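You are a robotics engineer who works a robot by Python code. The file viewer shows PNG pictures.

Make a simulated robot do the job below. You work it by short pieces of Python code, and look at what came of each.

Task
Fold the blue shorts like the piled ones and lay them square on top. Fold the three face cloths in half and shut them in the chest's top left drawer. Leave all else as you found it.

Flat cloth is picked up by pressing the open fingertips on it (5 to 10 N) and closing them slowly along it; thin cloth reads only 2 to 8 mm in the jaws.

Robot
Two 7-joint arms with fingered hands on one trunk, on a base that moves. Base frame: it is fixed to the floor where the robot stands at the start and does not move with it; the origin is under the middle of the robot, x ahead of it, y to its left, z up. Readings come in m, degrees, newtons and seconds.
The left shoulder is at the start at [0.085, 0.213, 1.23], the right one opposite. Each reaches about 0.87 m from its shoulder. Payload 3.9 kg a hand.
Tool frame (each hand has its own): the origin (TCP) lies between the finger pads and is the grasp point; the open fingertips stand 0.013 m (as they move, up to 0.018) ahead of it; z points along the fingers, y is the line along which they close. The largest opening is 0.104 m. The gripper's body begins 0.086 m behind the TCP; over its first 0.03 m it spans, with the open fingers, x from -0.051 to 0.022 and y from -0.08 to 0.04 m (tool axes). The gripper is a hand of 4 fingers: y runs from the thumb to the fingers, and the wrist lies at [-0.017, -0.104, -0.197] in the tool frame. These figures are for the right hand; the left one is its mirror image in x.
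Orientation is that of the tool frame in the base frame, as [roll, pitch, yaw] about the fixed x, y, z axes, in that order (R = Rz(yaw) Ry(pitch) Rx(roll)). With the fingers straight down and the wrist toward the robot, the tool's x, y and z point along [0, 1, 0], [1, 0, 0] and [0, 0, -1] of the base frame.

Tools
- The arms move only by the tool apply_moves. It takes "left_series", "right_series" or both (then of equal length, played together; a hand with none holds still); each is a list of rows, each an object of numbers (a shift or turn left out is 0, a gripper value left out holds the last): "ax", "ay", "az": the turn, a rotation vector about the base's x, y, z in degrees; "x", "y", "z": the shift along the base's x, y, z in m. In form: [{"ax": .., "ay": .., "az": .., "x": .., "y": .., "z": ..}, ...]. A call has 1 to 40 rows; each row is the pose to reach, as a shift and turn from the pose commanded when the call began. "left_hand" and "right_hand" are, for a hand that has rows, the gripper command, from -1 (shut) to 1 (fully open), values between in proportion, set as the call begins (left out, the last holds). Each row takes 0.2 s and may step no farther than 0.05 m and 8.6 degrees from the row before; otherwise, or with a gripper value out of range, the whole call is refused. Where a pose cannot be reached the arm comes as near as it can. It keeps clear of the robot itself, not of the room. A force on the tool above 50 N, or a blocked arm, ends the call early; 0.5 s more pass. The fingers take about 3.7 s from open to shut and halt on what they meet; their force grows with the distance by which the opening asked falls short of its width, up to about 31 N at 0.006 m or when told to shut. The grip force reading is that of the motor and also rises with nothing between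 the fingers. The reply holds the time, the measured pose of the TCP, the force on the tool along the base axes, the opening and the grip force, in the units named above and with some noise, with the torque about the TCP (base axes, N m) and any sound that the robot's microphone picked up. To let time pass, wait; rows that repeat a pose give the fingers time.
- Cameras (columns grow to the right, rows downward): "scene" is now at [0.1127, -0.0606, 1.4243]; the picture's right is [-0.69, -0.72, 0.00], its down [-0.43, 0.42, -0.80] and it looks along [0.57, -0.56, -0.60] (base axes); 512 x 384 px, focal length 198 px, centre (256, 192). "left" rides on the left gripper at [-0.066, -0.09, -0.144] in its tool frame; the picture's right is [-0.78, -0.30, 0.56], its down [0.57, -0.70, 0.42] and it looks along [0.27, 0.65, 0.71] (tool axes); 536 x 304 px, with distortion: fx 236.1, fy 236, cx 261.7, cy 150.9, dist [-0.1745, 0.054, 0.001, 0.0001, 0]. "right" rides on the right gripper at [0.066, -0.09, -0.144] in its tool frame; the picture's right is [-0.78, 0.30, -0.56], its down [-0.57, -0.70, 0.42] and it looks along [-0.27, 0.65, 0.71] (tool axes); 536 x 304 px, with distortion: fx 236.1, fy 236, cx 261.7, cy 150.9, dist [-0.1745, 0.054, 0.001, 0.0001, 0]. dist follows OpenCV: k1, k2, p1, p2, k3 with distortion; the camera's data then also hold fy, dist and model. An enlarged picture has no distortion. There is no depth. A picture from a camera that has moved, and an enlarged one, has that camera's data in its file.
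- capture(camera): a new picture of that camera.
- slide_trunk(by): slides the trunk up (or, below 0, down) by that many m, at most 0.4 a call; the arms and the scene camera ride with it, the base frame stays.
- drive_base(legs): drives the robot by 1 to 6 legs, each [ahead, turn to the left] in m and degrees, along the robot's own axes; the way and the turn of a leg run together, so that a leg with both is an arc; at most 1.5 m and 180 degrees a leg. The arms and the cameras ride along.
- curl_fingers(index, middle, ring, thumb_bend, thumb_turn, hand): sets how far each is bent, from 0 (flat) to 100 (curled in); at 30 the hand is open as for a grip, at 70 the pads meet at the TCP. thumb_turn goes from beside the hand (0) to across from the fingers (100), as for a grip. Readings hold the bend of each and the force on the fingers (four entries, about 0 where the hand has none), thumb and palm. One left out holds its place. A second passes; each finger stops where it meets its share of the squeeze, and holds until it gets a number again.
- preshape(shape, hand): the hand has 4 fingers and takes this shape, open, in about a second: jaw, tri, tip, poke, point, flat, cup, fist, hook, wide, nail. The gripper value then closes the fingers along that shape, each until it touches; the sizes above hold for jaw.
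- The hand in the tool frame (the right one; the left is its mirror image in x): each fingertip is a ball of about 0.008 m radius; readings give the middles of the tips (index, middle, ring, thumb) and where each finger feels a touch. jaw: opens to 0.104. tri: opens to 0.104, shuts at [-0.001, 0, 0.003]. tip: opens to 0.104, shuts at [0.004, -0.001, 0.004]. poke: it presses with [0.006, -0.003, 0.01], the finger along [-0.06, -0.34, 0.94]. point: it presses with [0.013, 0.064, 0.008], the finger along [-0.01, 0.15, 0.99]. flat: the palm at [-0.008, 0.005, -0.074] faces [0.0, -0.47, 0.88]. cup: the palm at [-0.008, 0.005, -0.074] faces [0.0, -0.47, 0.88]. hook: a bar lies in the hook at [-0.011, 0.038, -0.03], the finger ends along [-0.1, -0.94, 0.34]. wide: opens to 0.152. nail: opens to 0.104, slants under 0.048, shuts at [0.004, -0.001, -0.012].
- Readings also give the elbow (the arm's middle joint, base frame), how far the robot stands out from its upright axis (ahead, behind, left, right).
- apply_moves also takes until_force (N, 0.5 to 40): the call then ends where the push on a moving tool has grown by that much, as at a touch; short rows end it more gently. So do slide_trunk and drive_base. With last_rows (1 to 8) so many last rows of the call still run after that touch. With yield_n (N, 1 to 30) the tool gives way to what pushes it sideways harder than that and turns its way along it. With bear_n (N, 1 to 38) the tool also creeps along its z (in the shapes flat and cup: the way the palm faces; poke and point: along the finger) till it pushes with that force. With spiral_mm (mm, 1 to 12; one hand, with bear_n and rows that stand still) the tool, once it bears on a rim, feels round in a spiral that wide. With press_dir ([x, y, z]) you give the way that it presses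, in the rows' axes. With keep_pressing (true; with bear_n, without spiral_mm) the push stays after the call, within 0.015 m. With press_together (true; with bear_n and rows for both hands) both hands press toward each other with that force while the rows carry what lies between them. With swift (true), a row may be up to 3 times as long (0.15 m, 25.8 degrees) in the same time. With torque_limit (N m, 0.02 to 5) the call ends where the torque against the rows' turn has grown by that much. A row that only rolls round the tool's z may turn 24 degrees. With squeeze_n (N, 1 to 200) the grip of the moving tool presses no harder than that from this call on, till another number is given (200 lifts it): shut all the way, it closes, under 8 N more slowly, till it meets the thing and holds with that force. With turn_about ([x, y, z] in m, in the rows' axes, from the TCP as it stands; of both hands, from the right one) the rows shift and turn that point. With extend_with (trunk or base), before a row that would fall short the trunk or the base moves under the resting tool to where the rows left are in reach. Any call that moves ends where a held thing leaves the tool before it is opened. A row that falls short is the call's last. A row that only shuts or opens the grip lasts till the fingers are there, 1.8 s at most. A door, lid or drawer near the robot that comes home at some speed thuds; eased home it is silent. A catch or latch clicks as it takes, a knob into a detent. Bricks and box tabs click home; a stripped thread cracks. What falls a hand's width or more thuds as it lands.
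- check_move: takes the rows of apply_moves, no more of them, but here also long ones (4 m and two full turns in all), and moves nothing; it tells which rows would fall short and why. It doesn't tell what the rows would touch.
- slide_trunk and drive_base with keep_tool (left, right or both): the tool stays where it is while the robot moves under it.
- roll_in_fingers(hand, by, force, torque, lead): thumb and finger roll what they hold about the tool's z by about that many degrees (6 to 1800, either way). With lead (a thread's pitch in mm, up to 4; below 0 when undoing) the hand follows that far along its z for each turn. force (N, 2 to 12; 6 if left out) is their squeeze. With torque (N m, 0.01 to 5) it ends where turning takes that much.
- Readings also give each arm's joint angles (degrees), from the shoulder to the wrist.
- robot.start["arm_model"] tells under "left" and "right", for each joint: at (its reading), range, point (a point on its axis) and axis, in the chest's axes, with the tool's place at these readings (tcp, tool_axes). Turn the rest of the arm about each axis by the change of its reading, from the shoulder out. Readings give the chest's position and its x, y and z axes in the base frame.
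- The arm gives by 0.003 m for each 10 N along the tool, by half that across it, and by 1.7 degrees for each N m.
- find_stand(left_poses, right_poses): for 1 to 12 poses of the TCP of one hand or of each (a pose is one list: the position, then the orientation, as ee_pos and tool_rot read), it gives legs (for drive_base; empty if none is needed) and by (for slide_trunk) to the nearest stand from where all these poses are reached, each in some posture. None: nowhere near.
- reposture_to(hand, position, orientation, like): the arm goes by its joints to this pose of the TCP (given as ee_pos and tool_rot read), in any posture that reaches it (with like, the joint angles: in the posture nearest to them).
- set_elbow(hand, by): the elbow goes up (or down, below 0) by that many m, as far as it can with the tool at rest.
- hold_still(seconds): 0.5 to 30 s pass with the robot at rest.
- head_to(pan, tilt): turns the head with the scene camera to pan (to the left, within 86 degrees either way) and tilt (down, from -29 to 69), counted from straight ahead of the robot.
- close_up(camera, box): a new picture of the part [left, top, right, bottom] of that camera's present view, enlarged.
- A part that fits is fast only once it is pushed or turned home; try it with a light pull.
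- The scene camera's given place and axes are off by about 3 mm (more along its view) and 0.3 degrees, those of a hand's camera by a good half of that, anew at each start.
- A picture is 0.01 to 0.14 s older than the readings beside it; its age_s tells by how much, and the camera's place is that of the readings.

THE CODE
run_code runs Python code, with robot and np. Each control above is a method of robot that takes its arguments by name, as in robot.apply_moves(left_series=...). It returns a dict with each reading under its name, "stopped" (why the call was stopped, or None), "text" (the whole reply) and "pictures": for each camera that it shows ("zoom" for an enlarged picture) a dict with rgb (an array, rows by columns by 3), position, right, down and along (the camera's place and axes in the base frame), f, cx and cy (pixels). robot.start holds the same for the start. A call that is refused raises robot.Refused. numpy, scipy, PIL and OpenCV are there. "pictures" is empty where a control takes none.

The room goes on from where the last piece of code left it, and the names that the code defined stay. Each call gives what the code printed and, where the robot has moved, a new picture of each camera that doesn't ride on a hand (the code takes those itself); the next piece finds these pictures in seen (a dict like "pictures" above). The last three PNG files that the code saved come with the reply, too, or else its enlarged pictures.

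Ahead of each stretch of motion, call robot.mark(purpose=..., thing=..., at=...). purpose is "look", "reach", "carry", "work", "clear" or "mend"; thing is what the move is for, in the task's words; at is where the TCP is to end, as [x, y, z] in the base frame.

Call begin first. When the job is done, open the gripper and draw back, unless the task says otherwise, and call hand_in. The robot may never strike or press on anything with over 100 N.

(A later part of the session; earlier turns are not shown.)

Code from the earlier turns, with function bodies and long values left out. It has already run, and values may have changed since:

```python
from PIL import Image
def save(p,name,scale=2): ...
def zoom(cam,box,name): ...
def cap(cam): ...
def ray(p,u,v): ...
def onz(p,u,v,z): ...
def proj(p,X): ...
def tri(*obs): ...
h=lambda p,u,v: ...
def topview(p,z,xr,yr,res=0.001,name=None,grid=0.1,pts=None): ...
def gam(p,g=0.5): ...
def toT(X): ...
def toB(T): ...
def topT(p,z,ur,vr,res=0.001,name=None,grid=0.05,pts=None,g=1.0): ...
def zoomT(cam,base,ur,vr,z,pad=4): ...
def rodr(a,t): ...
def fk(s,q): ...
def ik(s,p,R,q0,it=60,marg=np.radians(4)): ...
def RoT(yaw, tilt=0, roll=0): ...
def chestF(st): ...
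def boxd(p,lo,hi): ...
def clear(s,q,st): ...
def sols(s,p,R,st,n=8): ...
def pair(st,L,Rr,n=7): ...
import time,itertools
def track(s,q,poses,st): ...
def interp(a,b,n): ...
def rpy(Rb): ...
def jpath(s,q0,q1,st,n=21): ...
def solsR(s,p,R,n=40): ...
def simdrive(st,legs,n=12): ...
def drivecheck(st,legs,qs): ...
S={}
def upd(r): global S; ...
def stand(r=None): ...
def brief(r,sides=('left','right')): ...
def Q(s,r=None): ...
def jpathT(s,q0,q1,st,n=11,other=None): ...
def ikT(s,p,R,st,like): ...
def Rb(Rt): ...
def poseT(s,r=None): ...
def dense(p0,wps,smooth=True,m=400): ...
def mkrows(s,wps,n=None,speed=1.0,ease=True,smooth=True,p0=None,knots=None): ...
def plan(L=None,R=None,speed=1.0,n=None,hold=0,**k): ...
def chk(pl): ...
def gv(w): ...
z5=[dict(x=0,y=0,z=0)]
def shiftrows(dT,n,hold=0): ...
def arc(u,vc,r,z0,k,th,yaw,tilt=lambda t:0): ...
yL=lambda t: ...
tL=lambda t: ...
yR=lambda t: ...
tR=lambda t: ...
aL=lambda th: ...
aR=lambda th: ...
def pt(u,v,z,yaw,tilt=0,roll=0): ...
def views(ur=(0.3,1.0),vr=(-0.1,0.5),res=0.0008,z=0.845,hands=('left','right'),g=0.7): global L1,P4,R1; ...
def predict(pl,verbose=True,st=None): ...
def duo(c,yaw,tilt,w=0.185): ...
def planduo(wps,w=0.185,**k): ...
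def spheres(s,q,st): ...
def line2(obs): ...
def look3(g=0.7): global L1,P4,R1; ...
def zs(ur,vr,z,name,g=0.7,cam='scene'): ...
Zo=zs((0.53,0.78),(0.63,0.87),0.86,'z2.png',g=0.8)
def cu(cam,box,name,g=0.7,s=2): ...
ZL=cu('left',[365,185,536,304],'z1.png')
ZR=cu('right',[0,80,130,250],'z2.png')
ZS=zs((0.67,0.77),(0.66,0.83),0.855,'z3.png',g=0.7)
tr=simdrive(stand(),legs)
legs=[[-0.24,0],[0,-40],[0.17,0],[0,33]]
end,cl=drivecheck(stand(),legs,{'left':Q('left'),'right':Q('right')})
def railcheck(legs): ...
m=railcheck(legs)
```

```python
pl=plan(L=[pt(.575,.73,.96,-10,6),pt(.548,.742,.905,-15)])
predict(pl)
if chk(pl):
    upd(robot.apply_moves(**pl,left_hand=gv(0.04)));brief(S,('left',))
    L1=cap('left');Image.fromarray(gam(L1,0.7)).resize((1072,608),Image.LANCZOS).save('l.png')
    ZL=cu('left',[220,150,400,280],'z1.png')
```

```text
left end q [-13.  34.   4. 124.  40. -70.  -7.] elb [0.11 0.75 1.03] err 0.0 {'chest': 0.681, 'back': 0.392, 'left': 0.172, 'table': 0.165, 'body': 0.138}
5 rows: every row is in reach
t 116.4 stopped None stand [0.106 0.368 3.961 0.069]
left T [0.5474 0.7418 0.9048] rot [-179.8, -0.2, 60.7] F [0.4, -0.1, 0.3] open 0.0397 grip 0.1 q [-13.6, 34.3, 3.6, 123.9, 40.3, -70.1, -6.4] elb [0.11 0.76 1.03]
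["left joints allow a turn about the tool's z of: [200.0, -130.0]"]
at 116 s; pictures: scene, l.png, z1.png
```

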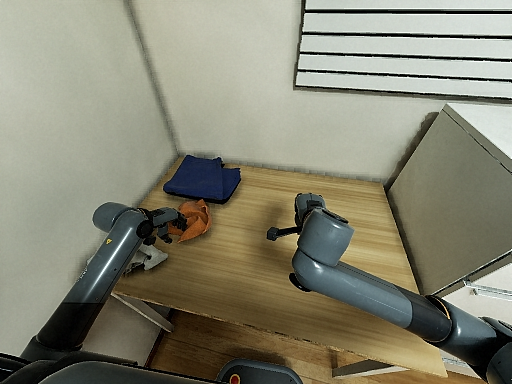

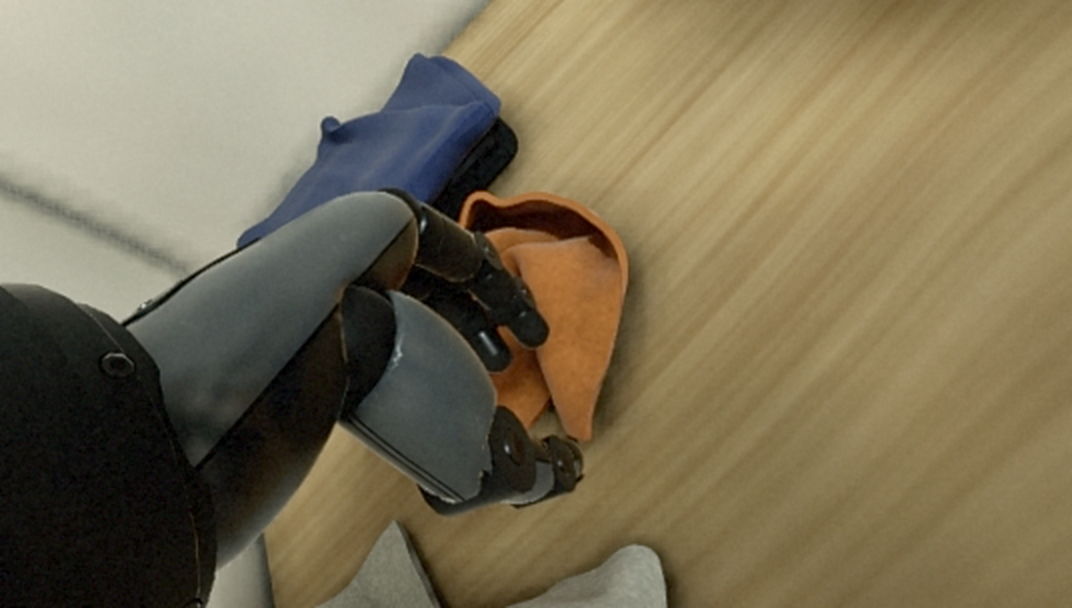

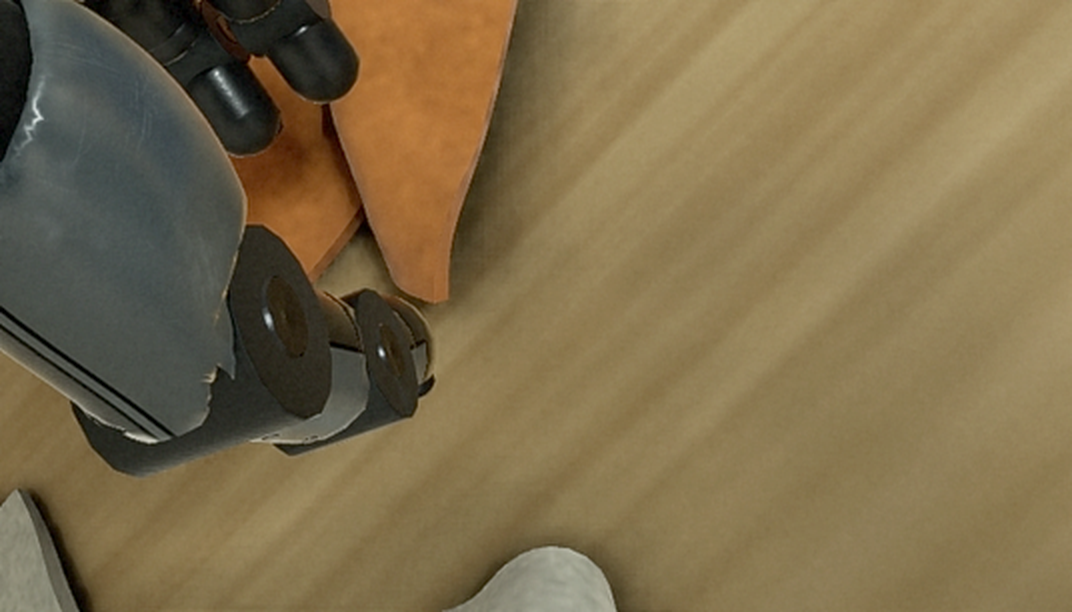

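```python
X,e=tri(h(ZL,440,298),h(Zo,450,600));A_=toT(X);print(A_,e,toT(onz(*h(ZL,440,298),0.847)))
def dirv(yaw):return np.array([np.cos(np.radians(yaw)),np.sin(np.radians(yaw)),0])
def pinch(s,p,yaw,shift=0.014,force=6,w=0.04,zc=0.862,n=None):
    pl=plan(**{s[0].upper():[([p[0],p[1],zc],RoT(yaw))]},speed=0.5)
    if not chk(pl):return False
    upd(robot.apply_moves(**pl))
    upd(robot.apply_moves(**{s+'_series':z5*4},bear_n=force));print('touch z',toT(S[s+'_ee_pos'])[2],S[s+'_contact_force'])
    k=int(np.ceil(w/0.028/0.2))
    upd(robot.apply_moves(**{s+'_series':shiftrows(dirv(yaw)*shift,k,3),s+'_hand':-1},bear_n=force));brief(S,(s,))
    return True
A_=np.array([0.55,0.741,0])
robot.mark(purpose="reach",thing="the orange face cloth's near corner",at=toB([0.567,0.73,0.853]).tolist())
pinch('left',A_+0.006*dirv(-30),-30)
L1=cap('left');Image.fromarray(gam(L1,0.7)).resize((1072,608),Image.LANCZOS).save('l.png')
ZL=cu('left',[220,130,400,260],'z1.png')
```

```text
[0.556  0.75   0.8284] [0.0028, 0.0028] [0.5483 0.7481 0.847 ]
3 rows: every row is in reach
touch z 0.8586 [-0.2, 0.2, 4.6]
t 121.7 stopped None stand [0.105 0.368 3.972 0.069]
left T [0.5682 0.7311 0.8582] rot [179.7, -0.2, 45.5] F [0.1, -0.1, 5.8] open 0.0 grip 31.4 q [-8.3, 37.1, -0.8, 112.7, 51.8, -65.3, -24.3] elb [0.14 0.77 1.03]
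["left joints allow a turn about the tool's z of: [180.0, -130.0]"]
at 122 s; pictures: scene, l.png, z1.png
```

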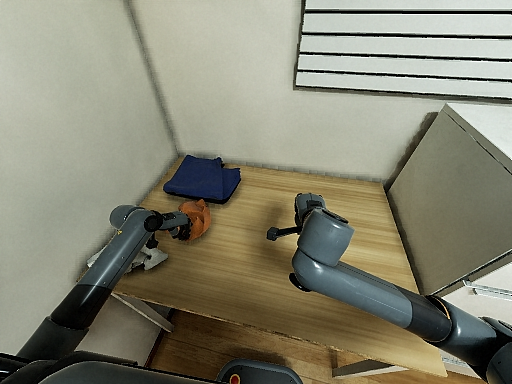

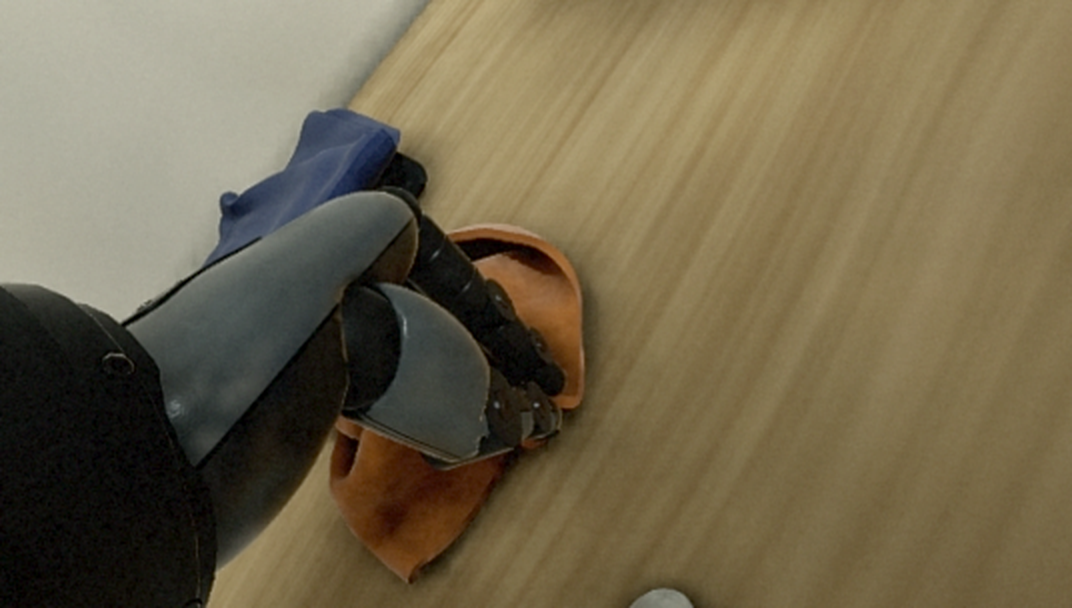

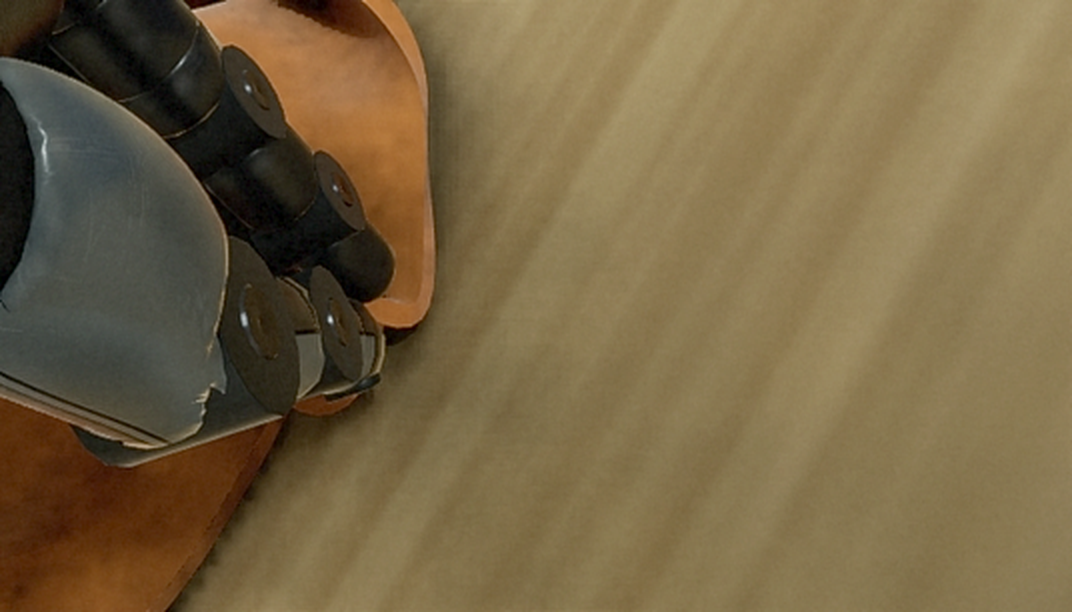

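```python
pl=plan(L=[pt(.575,.70,.98,-30,5),pt(.62,.58,1.16,-30,20),pt(.68,.47,1.29,-30,32)],R=[pt(.56,.2,1.04,45,25),pt(.55,.20,1.04,65,35)],n=20)
predict(pl)
if chk(pl):
    robot.mark(purpose="work",thing="the orange face cloth: lift it by a corner to open it",at=toB([.68,.47,1.29]).tolist())
    upd(robot.apply_moves(**pl));brief(S)
    look3()
```

```text
left end q [ 44.  33. -14. 128.  41. -79.  24.] elb [0.38 0.73 1.12] err 0.0 {'chest': 0.52, 'back': 0.344, 'left': 0.161, 'table': 0.134, 'body': 0.165}
right end q [   3.  -13.   31.  136.   67. -111.  -52.] elb [0.23 0.2  0.98] err 0.174 {'chest': 0.034, 'back': 0.417, 'left': 0.598, 'table': 0.125, 'body': -0.091}
20 rows: right hand would fall short: row 6, 7, 8, 9, 10, 11, 12, 13, 14, 15, 16, 17, 18, 19, 20 (row 6: the arm would meet the robot's body; short by 0.006 m and 1.0 degrees; another posture of the arm reaches the last pose; with extend_with the robot looks for a place from which the rows are in reach)
at 122 s; pictures: scene
```

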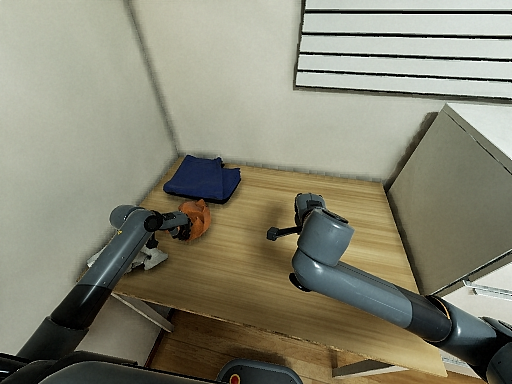

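```python
pl=plan(L=[pt(.575,.70,.98,-30,5),pt(.64,.58,1.16,-27,20),pt(.74,.47,1.29,-25,32)],R=[pt(.64,.25,1.02,25,35)],n=20)
predict(pl)
if chk(pl):
    robot.mark(purpose="work",thing="the orange face cloth: lift it by a corner to open it",at=toB([.74,.47,1.29]).tolist())
    upd(robot.apply_moves(**pl));brief(S)
    look3()
```

```text
left end q [ 49.  30. -17. 116.  34. -76.  24.] elb [0.4  0.71 1.13] err 0.0 {'chest': 0.52, 'back': 0.285, 'left': 0.161, 'table': 0.135, 'body': 0.168}
right end q [  1.  66. -36. 130. -20. -31.  75.] elb [ 0.23 -0.1   1.13] err 0.0 {'chest': 0.108, 'back': 0.387, 'left': 0.587, 'table': 0.17, 'body': 0.09}
20 rows: every row is in reach
t 126.3 stopped None stand [0.106 0.368 3.96  0.069]
left T [0.74   0.4701 1.2874] rot [148.2, 0.4, 50.2] F [0.7, -0.2, -0.4] open 0.0 grip 31.2 q [48.6, 29.9, -17.1, 116.0, 34.9, -75.9, 23.5] elb [0.4  0.71 1.13]
right T [0.6402 0.2509 1.0202] rot [145.3, 0.3, 100.4] F [0.0, 0.2, 0.2] open 0.0451 grip 0.1 q [0.6, 65.6, -35.9, 130.2, -19.0, -31.5, 74.5] elb [ 0.24 -0.1   1.13]
["left joints allow a turn about the tool's z of: [200.0, -90.0]", "right joints allow a turn about the tool's z of: [120.0, -320.0]"]
at 127 s; pictures: scene, l.png, r.png, a.png
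```

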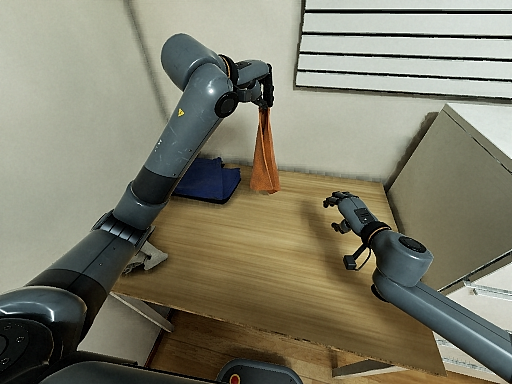

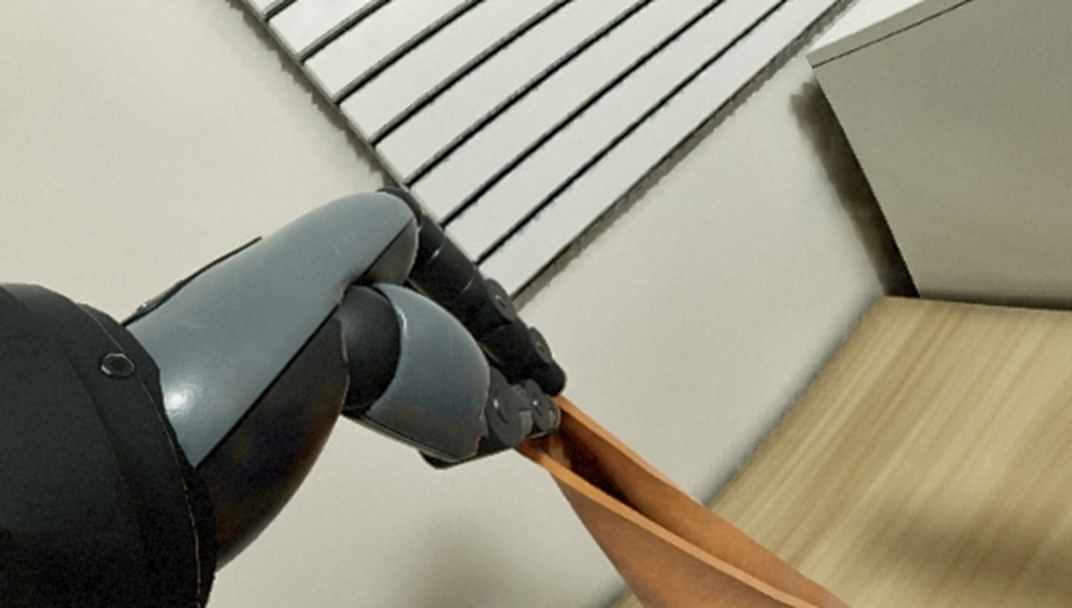

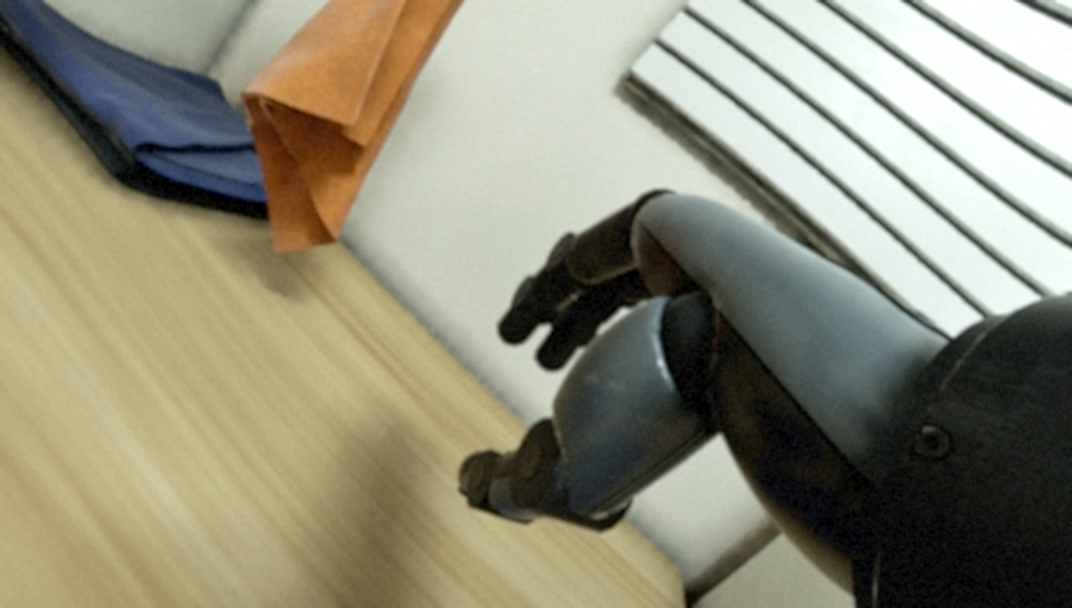

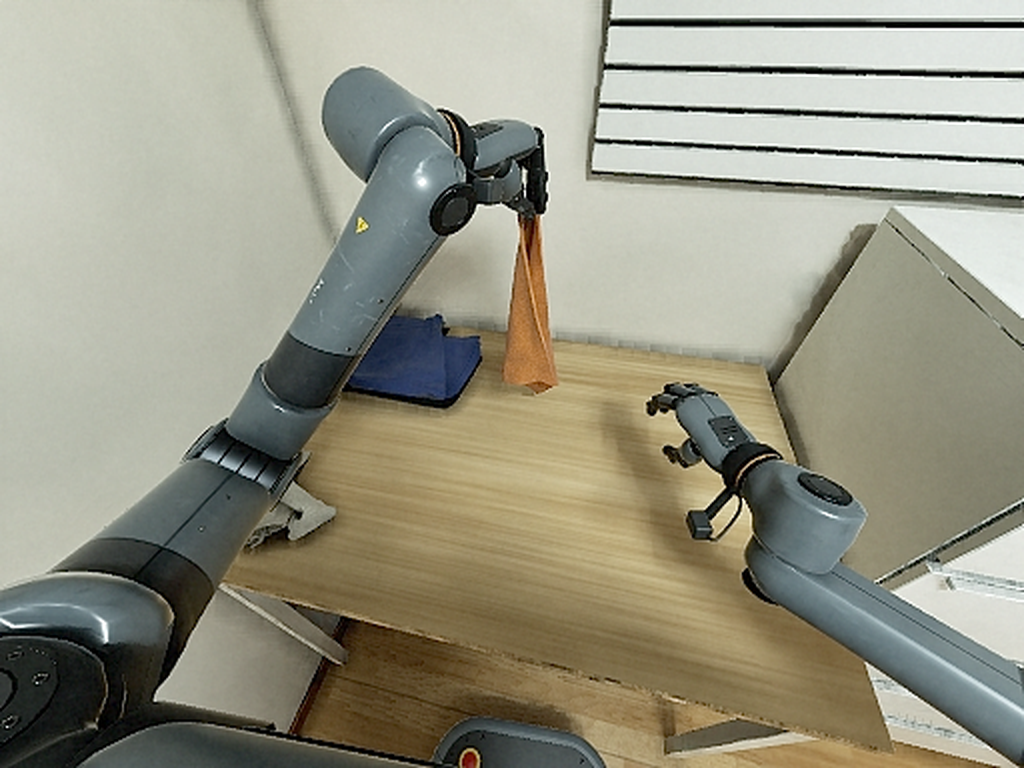

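```python
ZS=cu('scene',[225,140,310,205],'z1.png')
ZR=cu('right',[100,0,250,135],'z2.png')
ZS2=cu('scene',[200,95,335,200],'z3.png')
```

```text
at 131 s; pictures: z1.png, z2.png, z3.png
```

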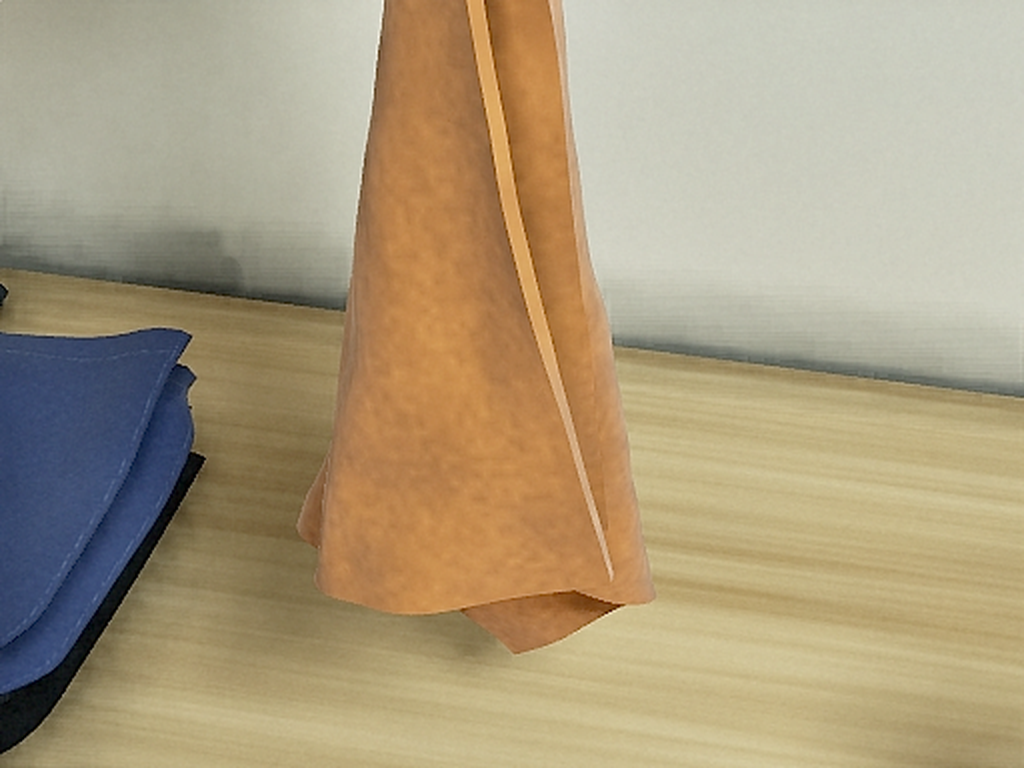

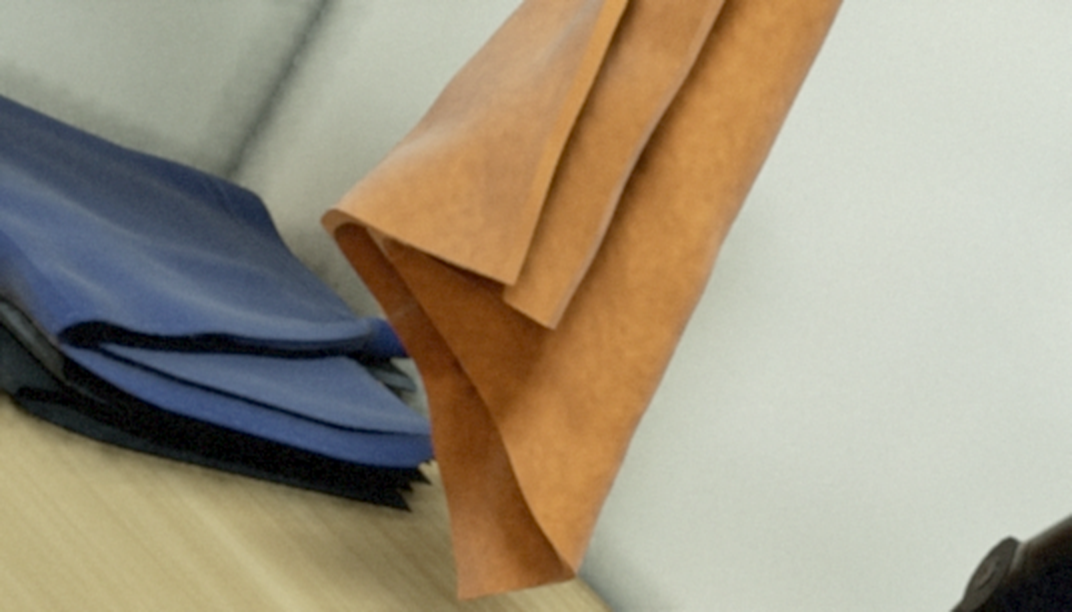

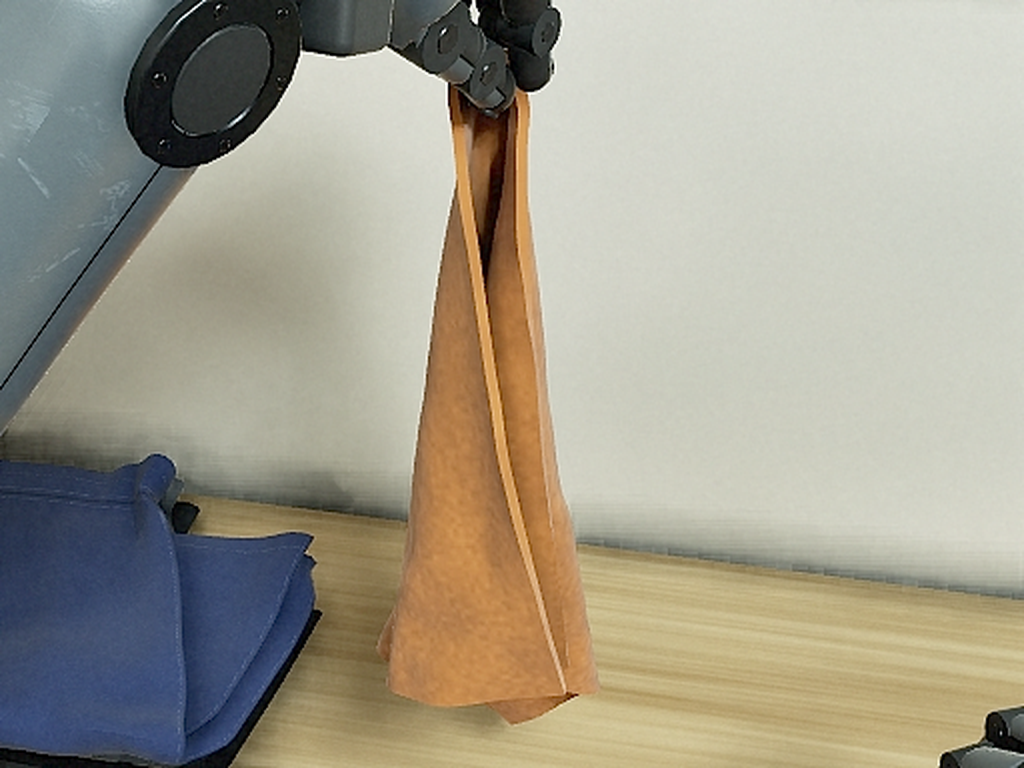

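```python
time.sleep(2.5)
ZS=cu('scene',[240,160,295,201],'z1.png')
ZR=cu('right',[125,30,225,110],'z2.png')
ZL=cu('left',[270,190,480,304],'z3.png')
```

```text
at 135 s; pictures: z1.png, z2.png, z3.png
```

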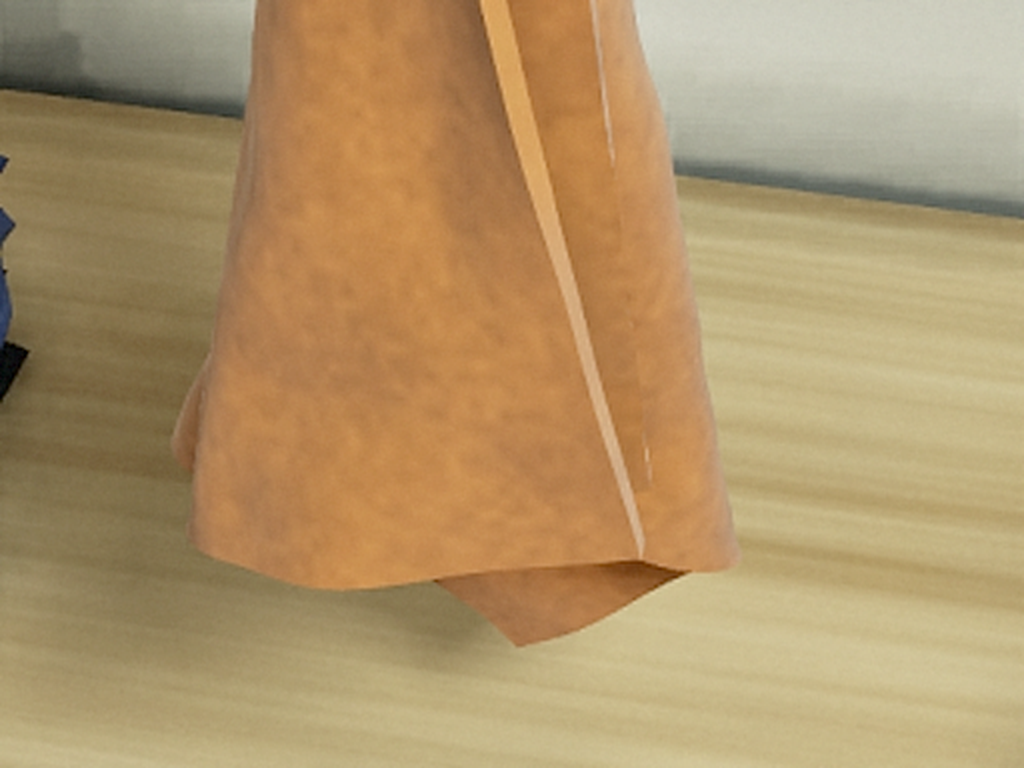

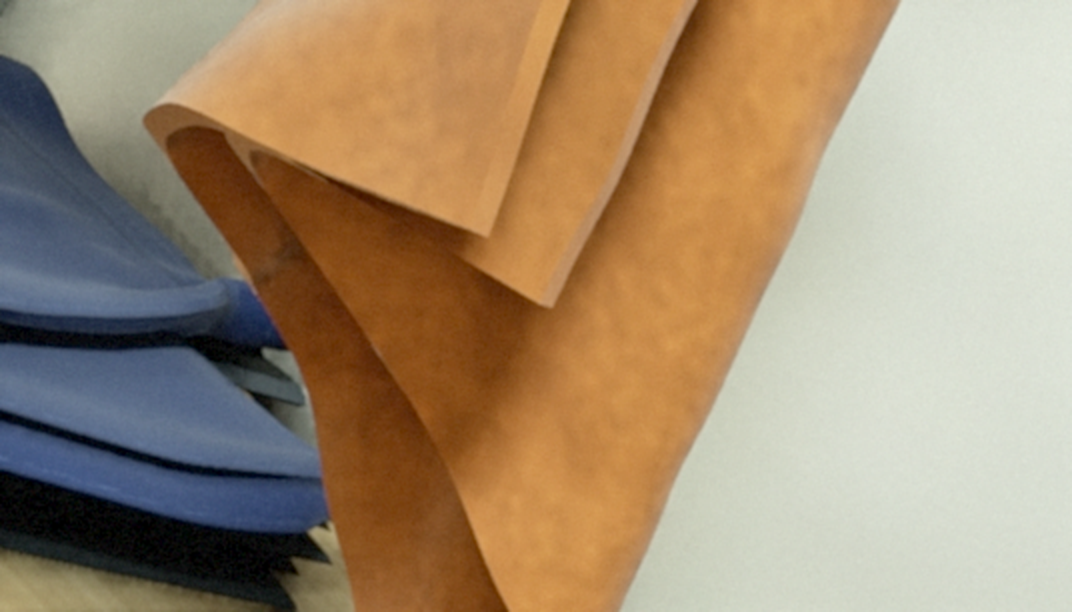

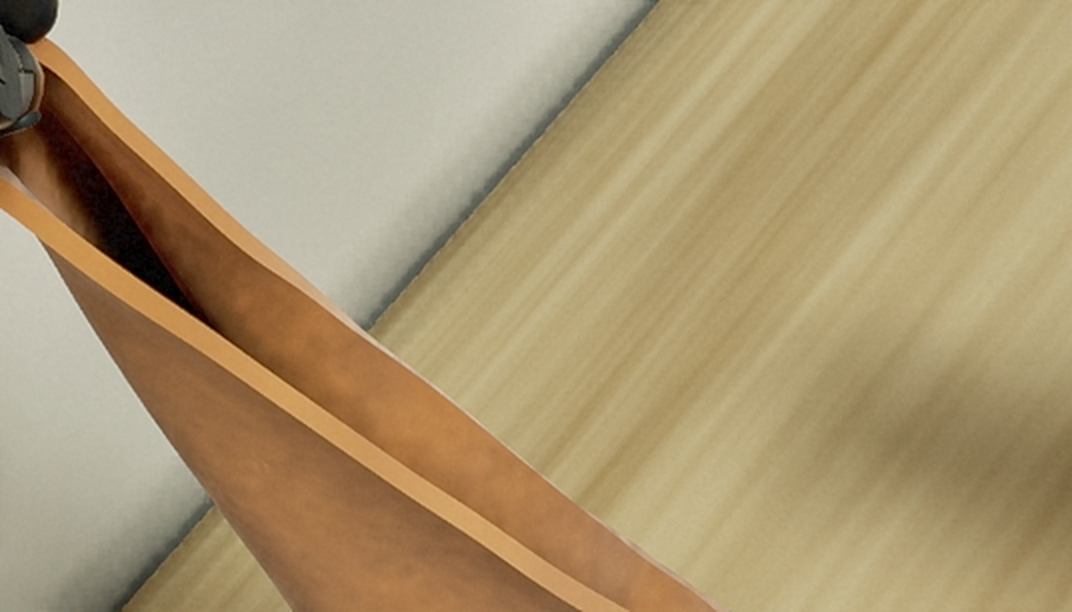

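```python
def T3(*obs):
    X,e=tri(*[h(*o) for o in obs]);return toT(X),e
print('front corner',T3((ZS,641,558),(ZR,482,233)))
print('rear corner',T3((ZS,651,490),(ZR,549,306)))
print('front fold',T3((ZS,192,540),(ZR,147,118)))
print('front edge up',T3((ZS,590,370),(ZR,555,10)))
def epi(p1,u,v,p2,zs_):
    o,d=ray(*h(p1,u,v))
    for z in zs_:
        X=o+d*(z-o[2])/d[2];print(toT(X).round(3),(proj(p2,X)[0]*2).round())
print('rear edge');epi(ZS,651,490,ZR,np.arange(0.98,1.05,0.01))
print('right fold');epi(ZS,738,560,ZR,np.arange(0.9,1.0,0.02))
print('bottom');epi(ZS,520,645,ZR,np.arange(0.86,0.96,0.02))
R1=cap('right');print(T3((ZS,520,645),(R1,275,251)),T3((ZS,738,560),(R1,337,240)))
```

```text
front corner (array([0.6825, 0.4246, 1.0451]), [0.0018, 0.0018])
rear corner (array([0.7059, 0.426 , 1.0389]), [0.002, 0.002])
front fold (array([0.6984, 0.5066, 1.0173]), [0.0021, 0.0021])
front edge up (array([0.6877, 0.4373, 1.0789]), [0.0035, 0.0035])
rear edge
[0.771 0.43  0.98 ] [589. 606.]
[0.76  0.429 0.99 ] [587. 565.]
[0.75  0.428 1.   ] [584. 522.]
[0.739 0.427 1.01 ] [582. 475.]
[0.728 0.426 1.02 ] [579. 423.]
[0.718 0.426 1.03 ] [576. 368.]
[0.707 0.425 1.04 ] [573. 306.]
[0.696 0.424 1.05 ] [569. 239.]
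right fold
[0.838 0.414 0.9  ] [616. 902.]
[0.817 0.413 0.92 ] [613. 852.]
[0.796 0.412 0.94 ] [611. 795.]
[0.776 0.411 0.96 ] [608. 731.]
[0.755 0.41  0.98 ] [604. 656.]
bottom
[0.84  0.462 0.86 ] [426. 893.]
[0.821 0.46  0.88 ] [419. 848.]
[0.801 0.458 0.9  ] [412. 798.]
[0.782 0.455 0.92 ] [404. 741.]
[0.762 0.453 0.94 ] [395. 677.]
(array([0.7595, 0.4577, 0.9295]), [0.0102, 0.0102]) (array([0.7531, 0.4149, 0.9724]), [0.0079, 0.0079])
at 138 s; pictures: none, as the robot has not moved
```

```python
Rg=RoT(-11,0,78)
Ct=np.array([0.714,0.445,1.056])
pre=Ct-0.062*Rg[:,2]
pl=plan(R=[([0.675,0.32,1.06],RoT(3,14,48)),(pre,Rg)])
predict(pl)
if chk(pl):
    robot.mark(purpose="reach",thing="the orange face cloth's second corner",at=toB(Ct).tolist())
    upd(robot.apply_moves(**pl,right_hand=gv(0.02)));brief(S,('right',));print(S['right_fingertips'])
    R1=cap('right');Image.fromarray(gam(R1,0.7)).resize((1072,608),Image.LANCZOS).save('r.png')
    ZS=cu('scene',[240,150,320,210],'z1.png')
    ZR=cu('right',[180,130,330,240],'z2.png')
```

```text
right end q [ 11.  34. -33. 115.  17. -23. 101.] elb [0.28 0.01 1.03] err 0.0 {'chest': 0.107, 'back': 0.312, 'left': 0.628, 'table': 0.138, 'body': 0.128}
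12 rows: every row is in reach
t 144.0 stopped None stand [0.106 0.368 3.96  0.07 ]
right T [0.7028 0.3851 1.0685] rot [179.5, -78.3, 64.8] F [2.1, -2.9, 2.9] open 0.0205 grip 0.0 q [10.8, 32.9, -32.8, 114.3, 16.1, -22.4, 100.7] elb [0.28 0.02 1.02]
["right joints allow a turn about the tool's z of: [130.0, -360.0]"]
[[0.0077, 0.0173, 0.0038], [-0.0113, 0.0177, 0.0042], [-0.0304, 0.018, 0.0006], [0.0005, -0.0193, 0.0028]]
at 144 s; pictures: scene, r.png, z1.png, z2.png
```

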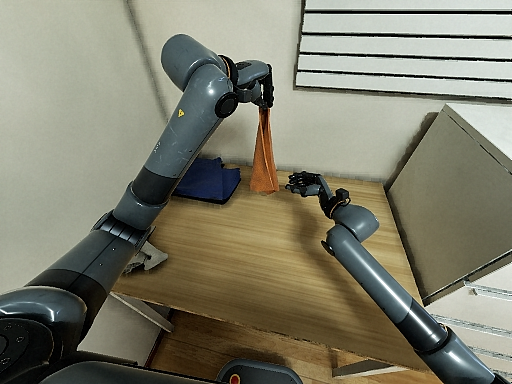

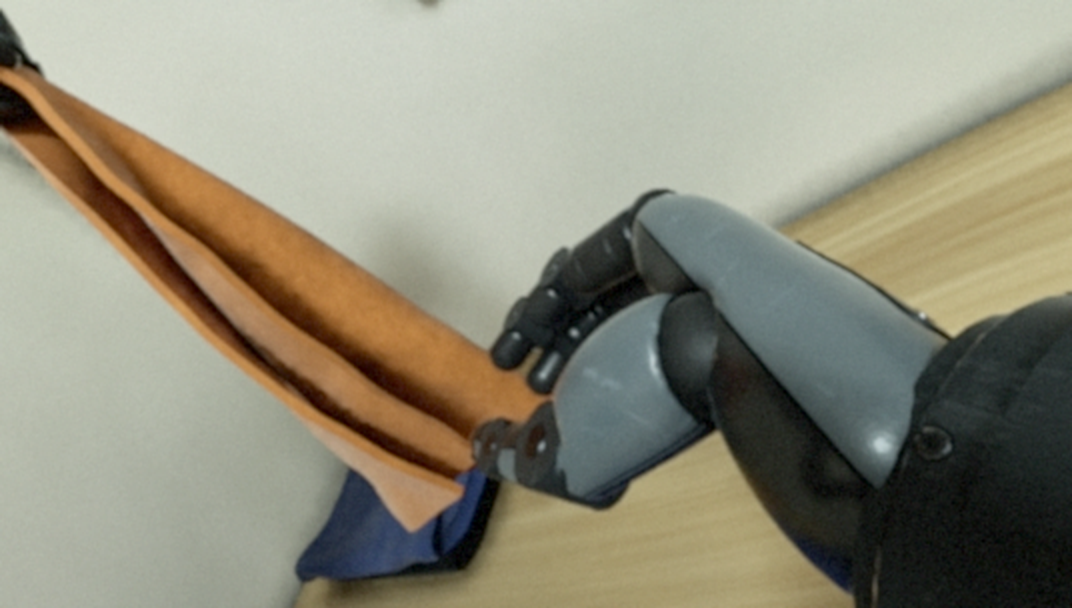

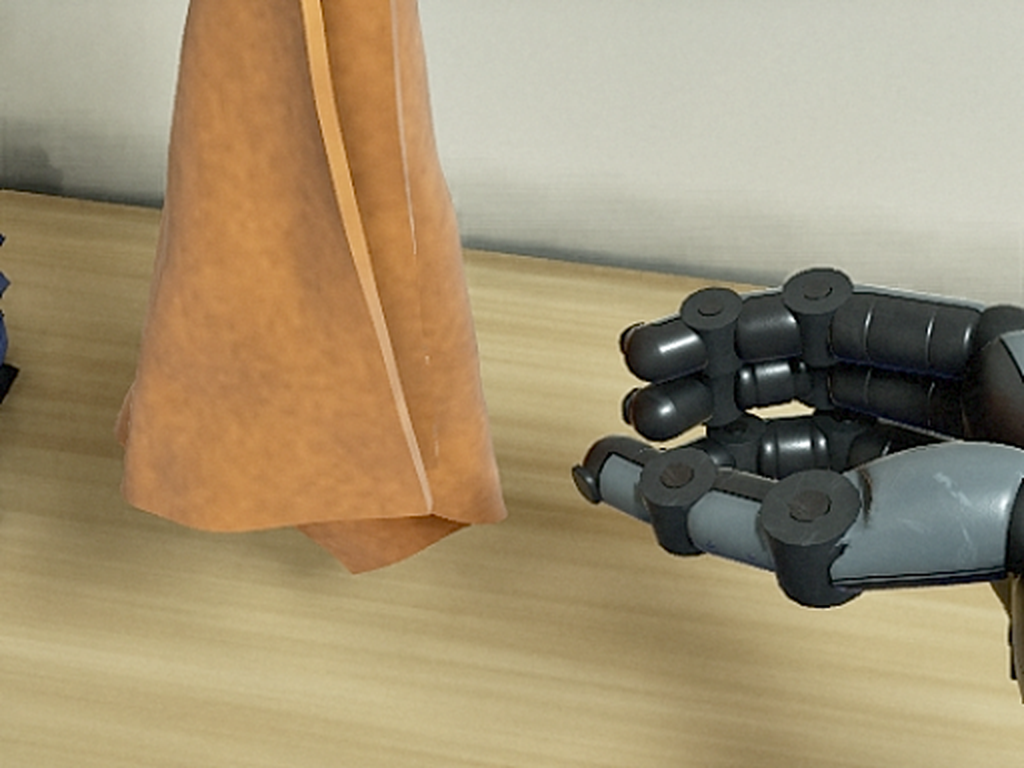

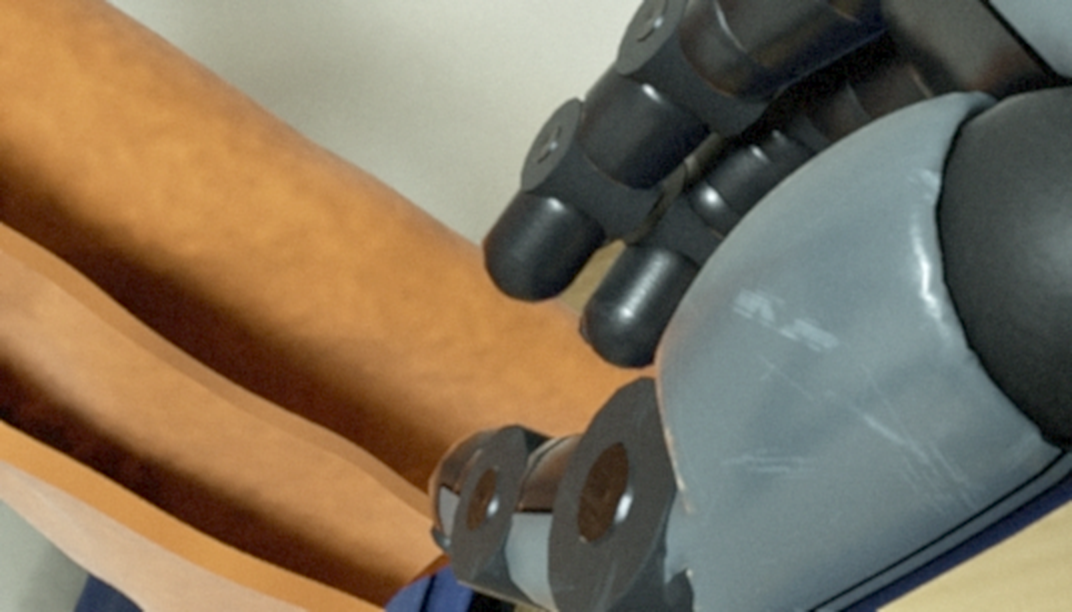

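```python
print('front corner',T3((ZS,431,513),(R1,462,490)))
p,R_=poseT('right')
for n,t in zip(('index','middle','ring','thumb'),S['right_fingertips']):
    X=p+R_@np.array(t);print(n,X.round(4),(proj(ZS,toB(X))[0]*2).round(),(proj(ZR,toB(X))[0]*2).round())
print('index seen',T3((ZS,650,352),(ZR,530,255)),'middle seen',T3((ZS,650,410),(ZR,627,320)))
print('rear edge');epi(ZS,437,455,ZR,np.arange(1.02,1.06,0.005))
print('rear edge up');epi(ZS,428,357,ZR,np.arange(1.04,1.08,0.005))
print('front edge up');epi(ZS,408,430,ZR,np.arange(1.04,1.08,0.005))
```

```text
front corner (array([0.6803, 0.4256, 1.0507]), [0.0015, 0.0015])
index [0.7208 0.3869 1.0753] [617. 345.] [537. 250.]
middle [0.7205 0.3834 1.0566] [622. 404.] [633. 316.]
ring [0.7194 0.3761 1.0386] [643. 463.] [740. 372.]
thumb [0.6844 0.3916 1.0684] [579. 462.] [497. 490.]
index seen (array([0.7101, 0.3792, 1.0829]), [0.0005, 0.0005]) middle seen (array([0.7109, 0.3768, 1.0644]), [0.0001, 0.0001])
rear edge
[0.732 0.43  1.02 ] [574. 468.]
[0.726 0.429 1.025] [554. 477.]
[0.721 0.429 1.03 ] [533. 487.]
[0.716 0.428 1.035] [511. 497.]
[0.71  0.428 1.04 ] [487. 508.]
[0.705 0.427 1.045] [462. 519.]
[0.7   0.427 1.05 ] [436. 531.]
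[0.694 0.426 1.055] [408. 544.]
[0.689 0.426 1.06 ] [378. 558.]
rear edge up
[0.748 0.436 1.04 ] [498. 355.]
[0.742 0.435 1.045] [477. 363.]
[0.736 0.435 1.05 ] [454. 370.]
[0.73  0.434 1.055] [430. 379.]
[0.724 0.433 1.06 ] [405. 388.]
[0.719 0.433 1.065] [378. 397.]
[0.713 0.432 1.07 ] [349. 407.]
[0.707 0.432 1.075] [318. 418.]
[0.701 0.431 1.08 ] [285. 429.]
front edge up
[0.718 0.436 1.04 ] [462. 483.]
[0.713 0.436 1.045] [438. 494.]
[0.707 0.435 1.05 ] [412. 505.]
[0.702 0.435 1.055] [385. 516.]
[0.696 0.434 1.06 ] [356. 529.]
[0.691 0.434 1.065] [325. 542.]
[0.685 0.433 1.07 ] [292. 557.]
[0.68  0.433 1.075] [256. 572.]
[0.675 0.432 1.08 ] [218. 588.]
at 144 s; pictures: none, as the robot has not moved
```

```python
pl=plan(R=[([0.718,0.408,1.062],Rg),([0.725,0.447,1.054],Rg)],n=6)
upd(robot.apply_moves(**pl));brief(S,('right',))
ZS=cu('scene',[240,150,320,210],'z1.png')
ZR=cu('right',[160,120,330,260],'z2.png')
```

```text
t 145.8 stopped None stand [0.106 0.368 3.96  0.069]
right T [0.7244 0.4473 1.0545] rot [-179.2, -78.1, 63.6] F [2.2, -2.9, 2.7] open 0.0205 grip 0.1 q [16.7, 21.9, -36.2, 104.1, 9.7, -23.4, 101.2] elb [0.31 0.07 1.01]
["right joints allow a turn about the tool's z of: [140.0, -360.0]"]
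at 146 s; pictures: scene, z1.png, z2.png
```

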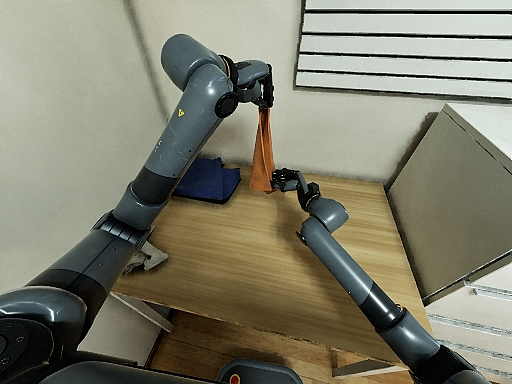

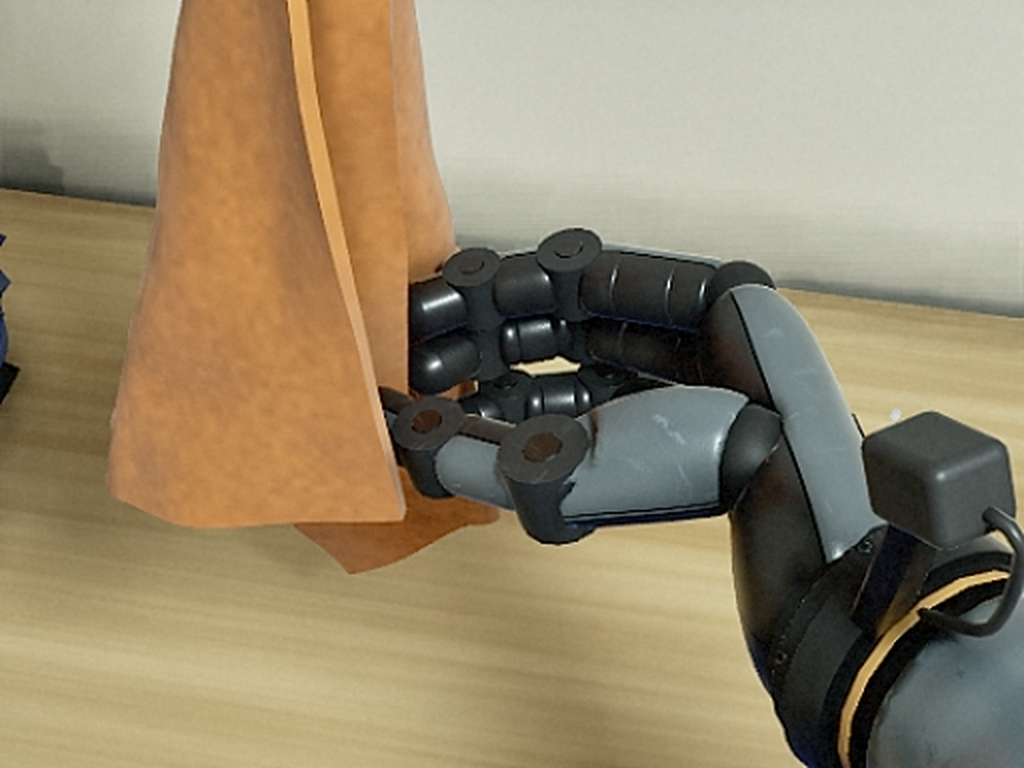

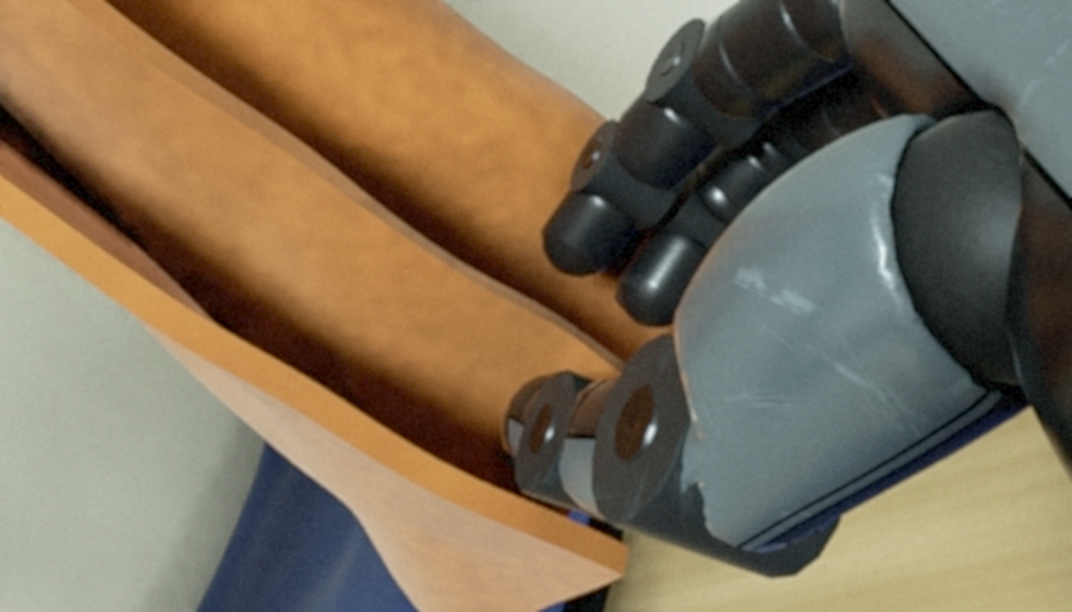

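```python
upd(robot.apply_moves(right_series=shiftrows([-0.003,0.007,0],3,4),right_hand=-1));brief(S,('right',))
ZS=cu('scene',[240,150,320,210],'z1.png')
ZR=cu('right',[160,120,330,260],'z2.png')
```

```text
t 148.2 stopped None stand [0.106 0.368 3.96  0.069]
right T [0.7215 0.4538 1.0543] rot [-179.2, -78.0, 63.7] F [2.6, -3.4, 2.9] open 0.0 grip 31.1 q [16.5, 20.6, -36.4, 104.0, 8.6, -23.9, 101.1] elb [0.31 0.08 1.01]
["right joints allow a turn about the tool's z of: [140.0, -350.0]"]
at 149 s; pictures: scene, z1.png, z2.png
```

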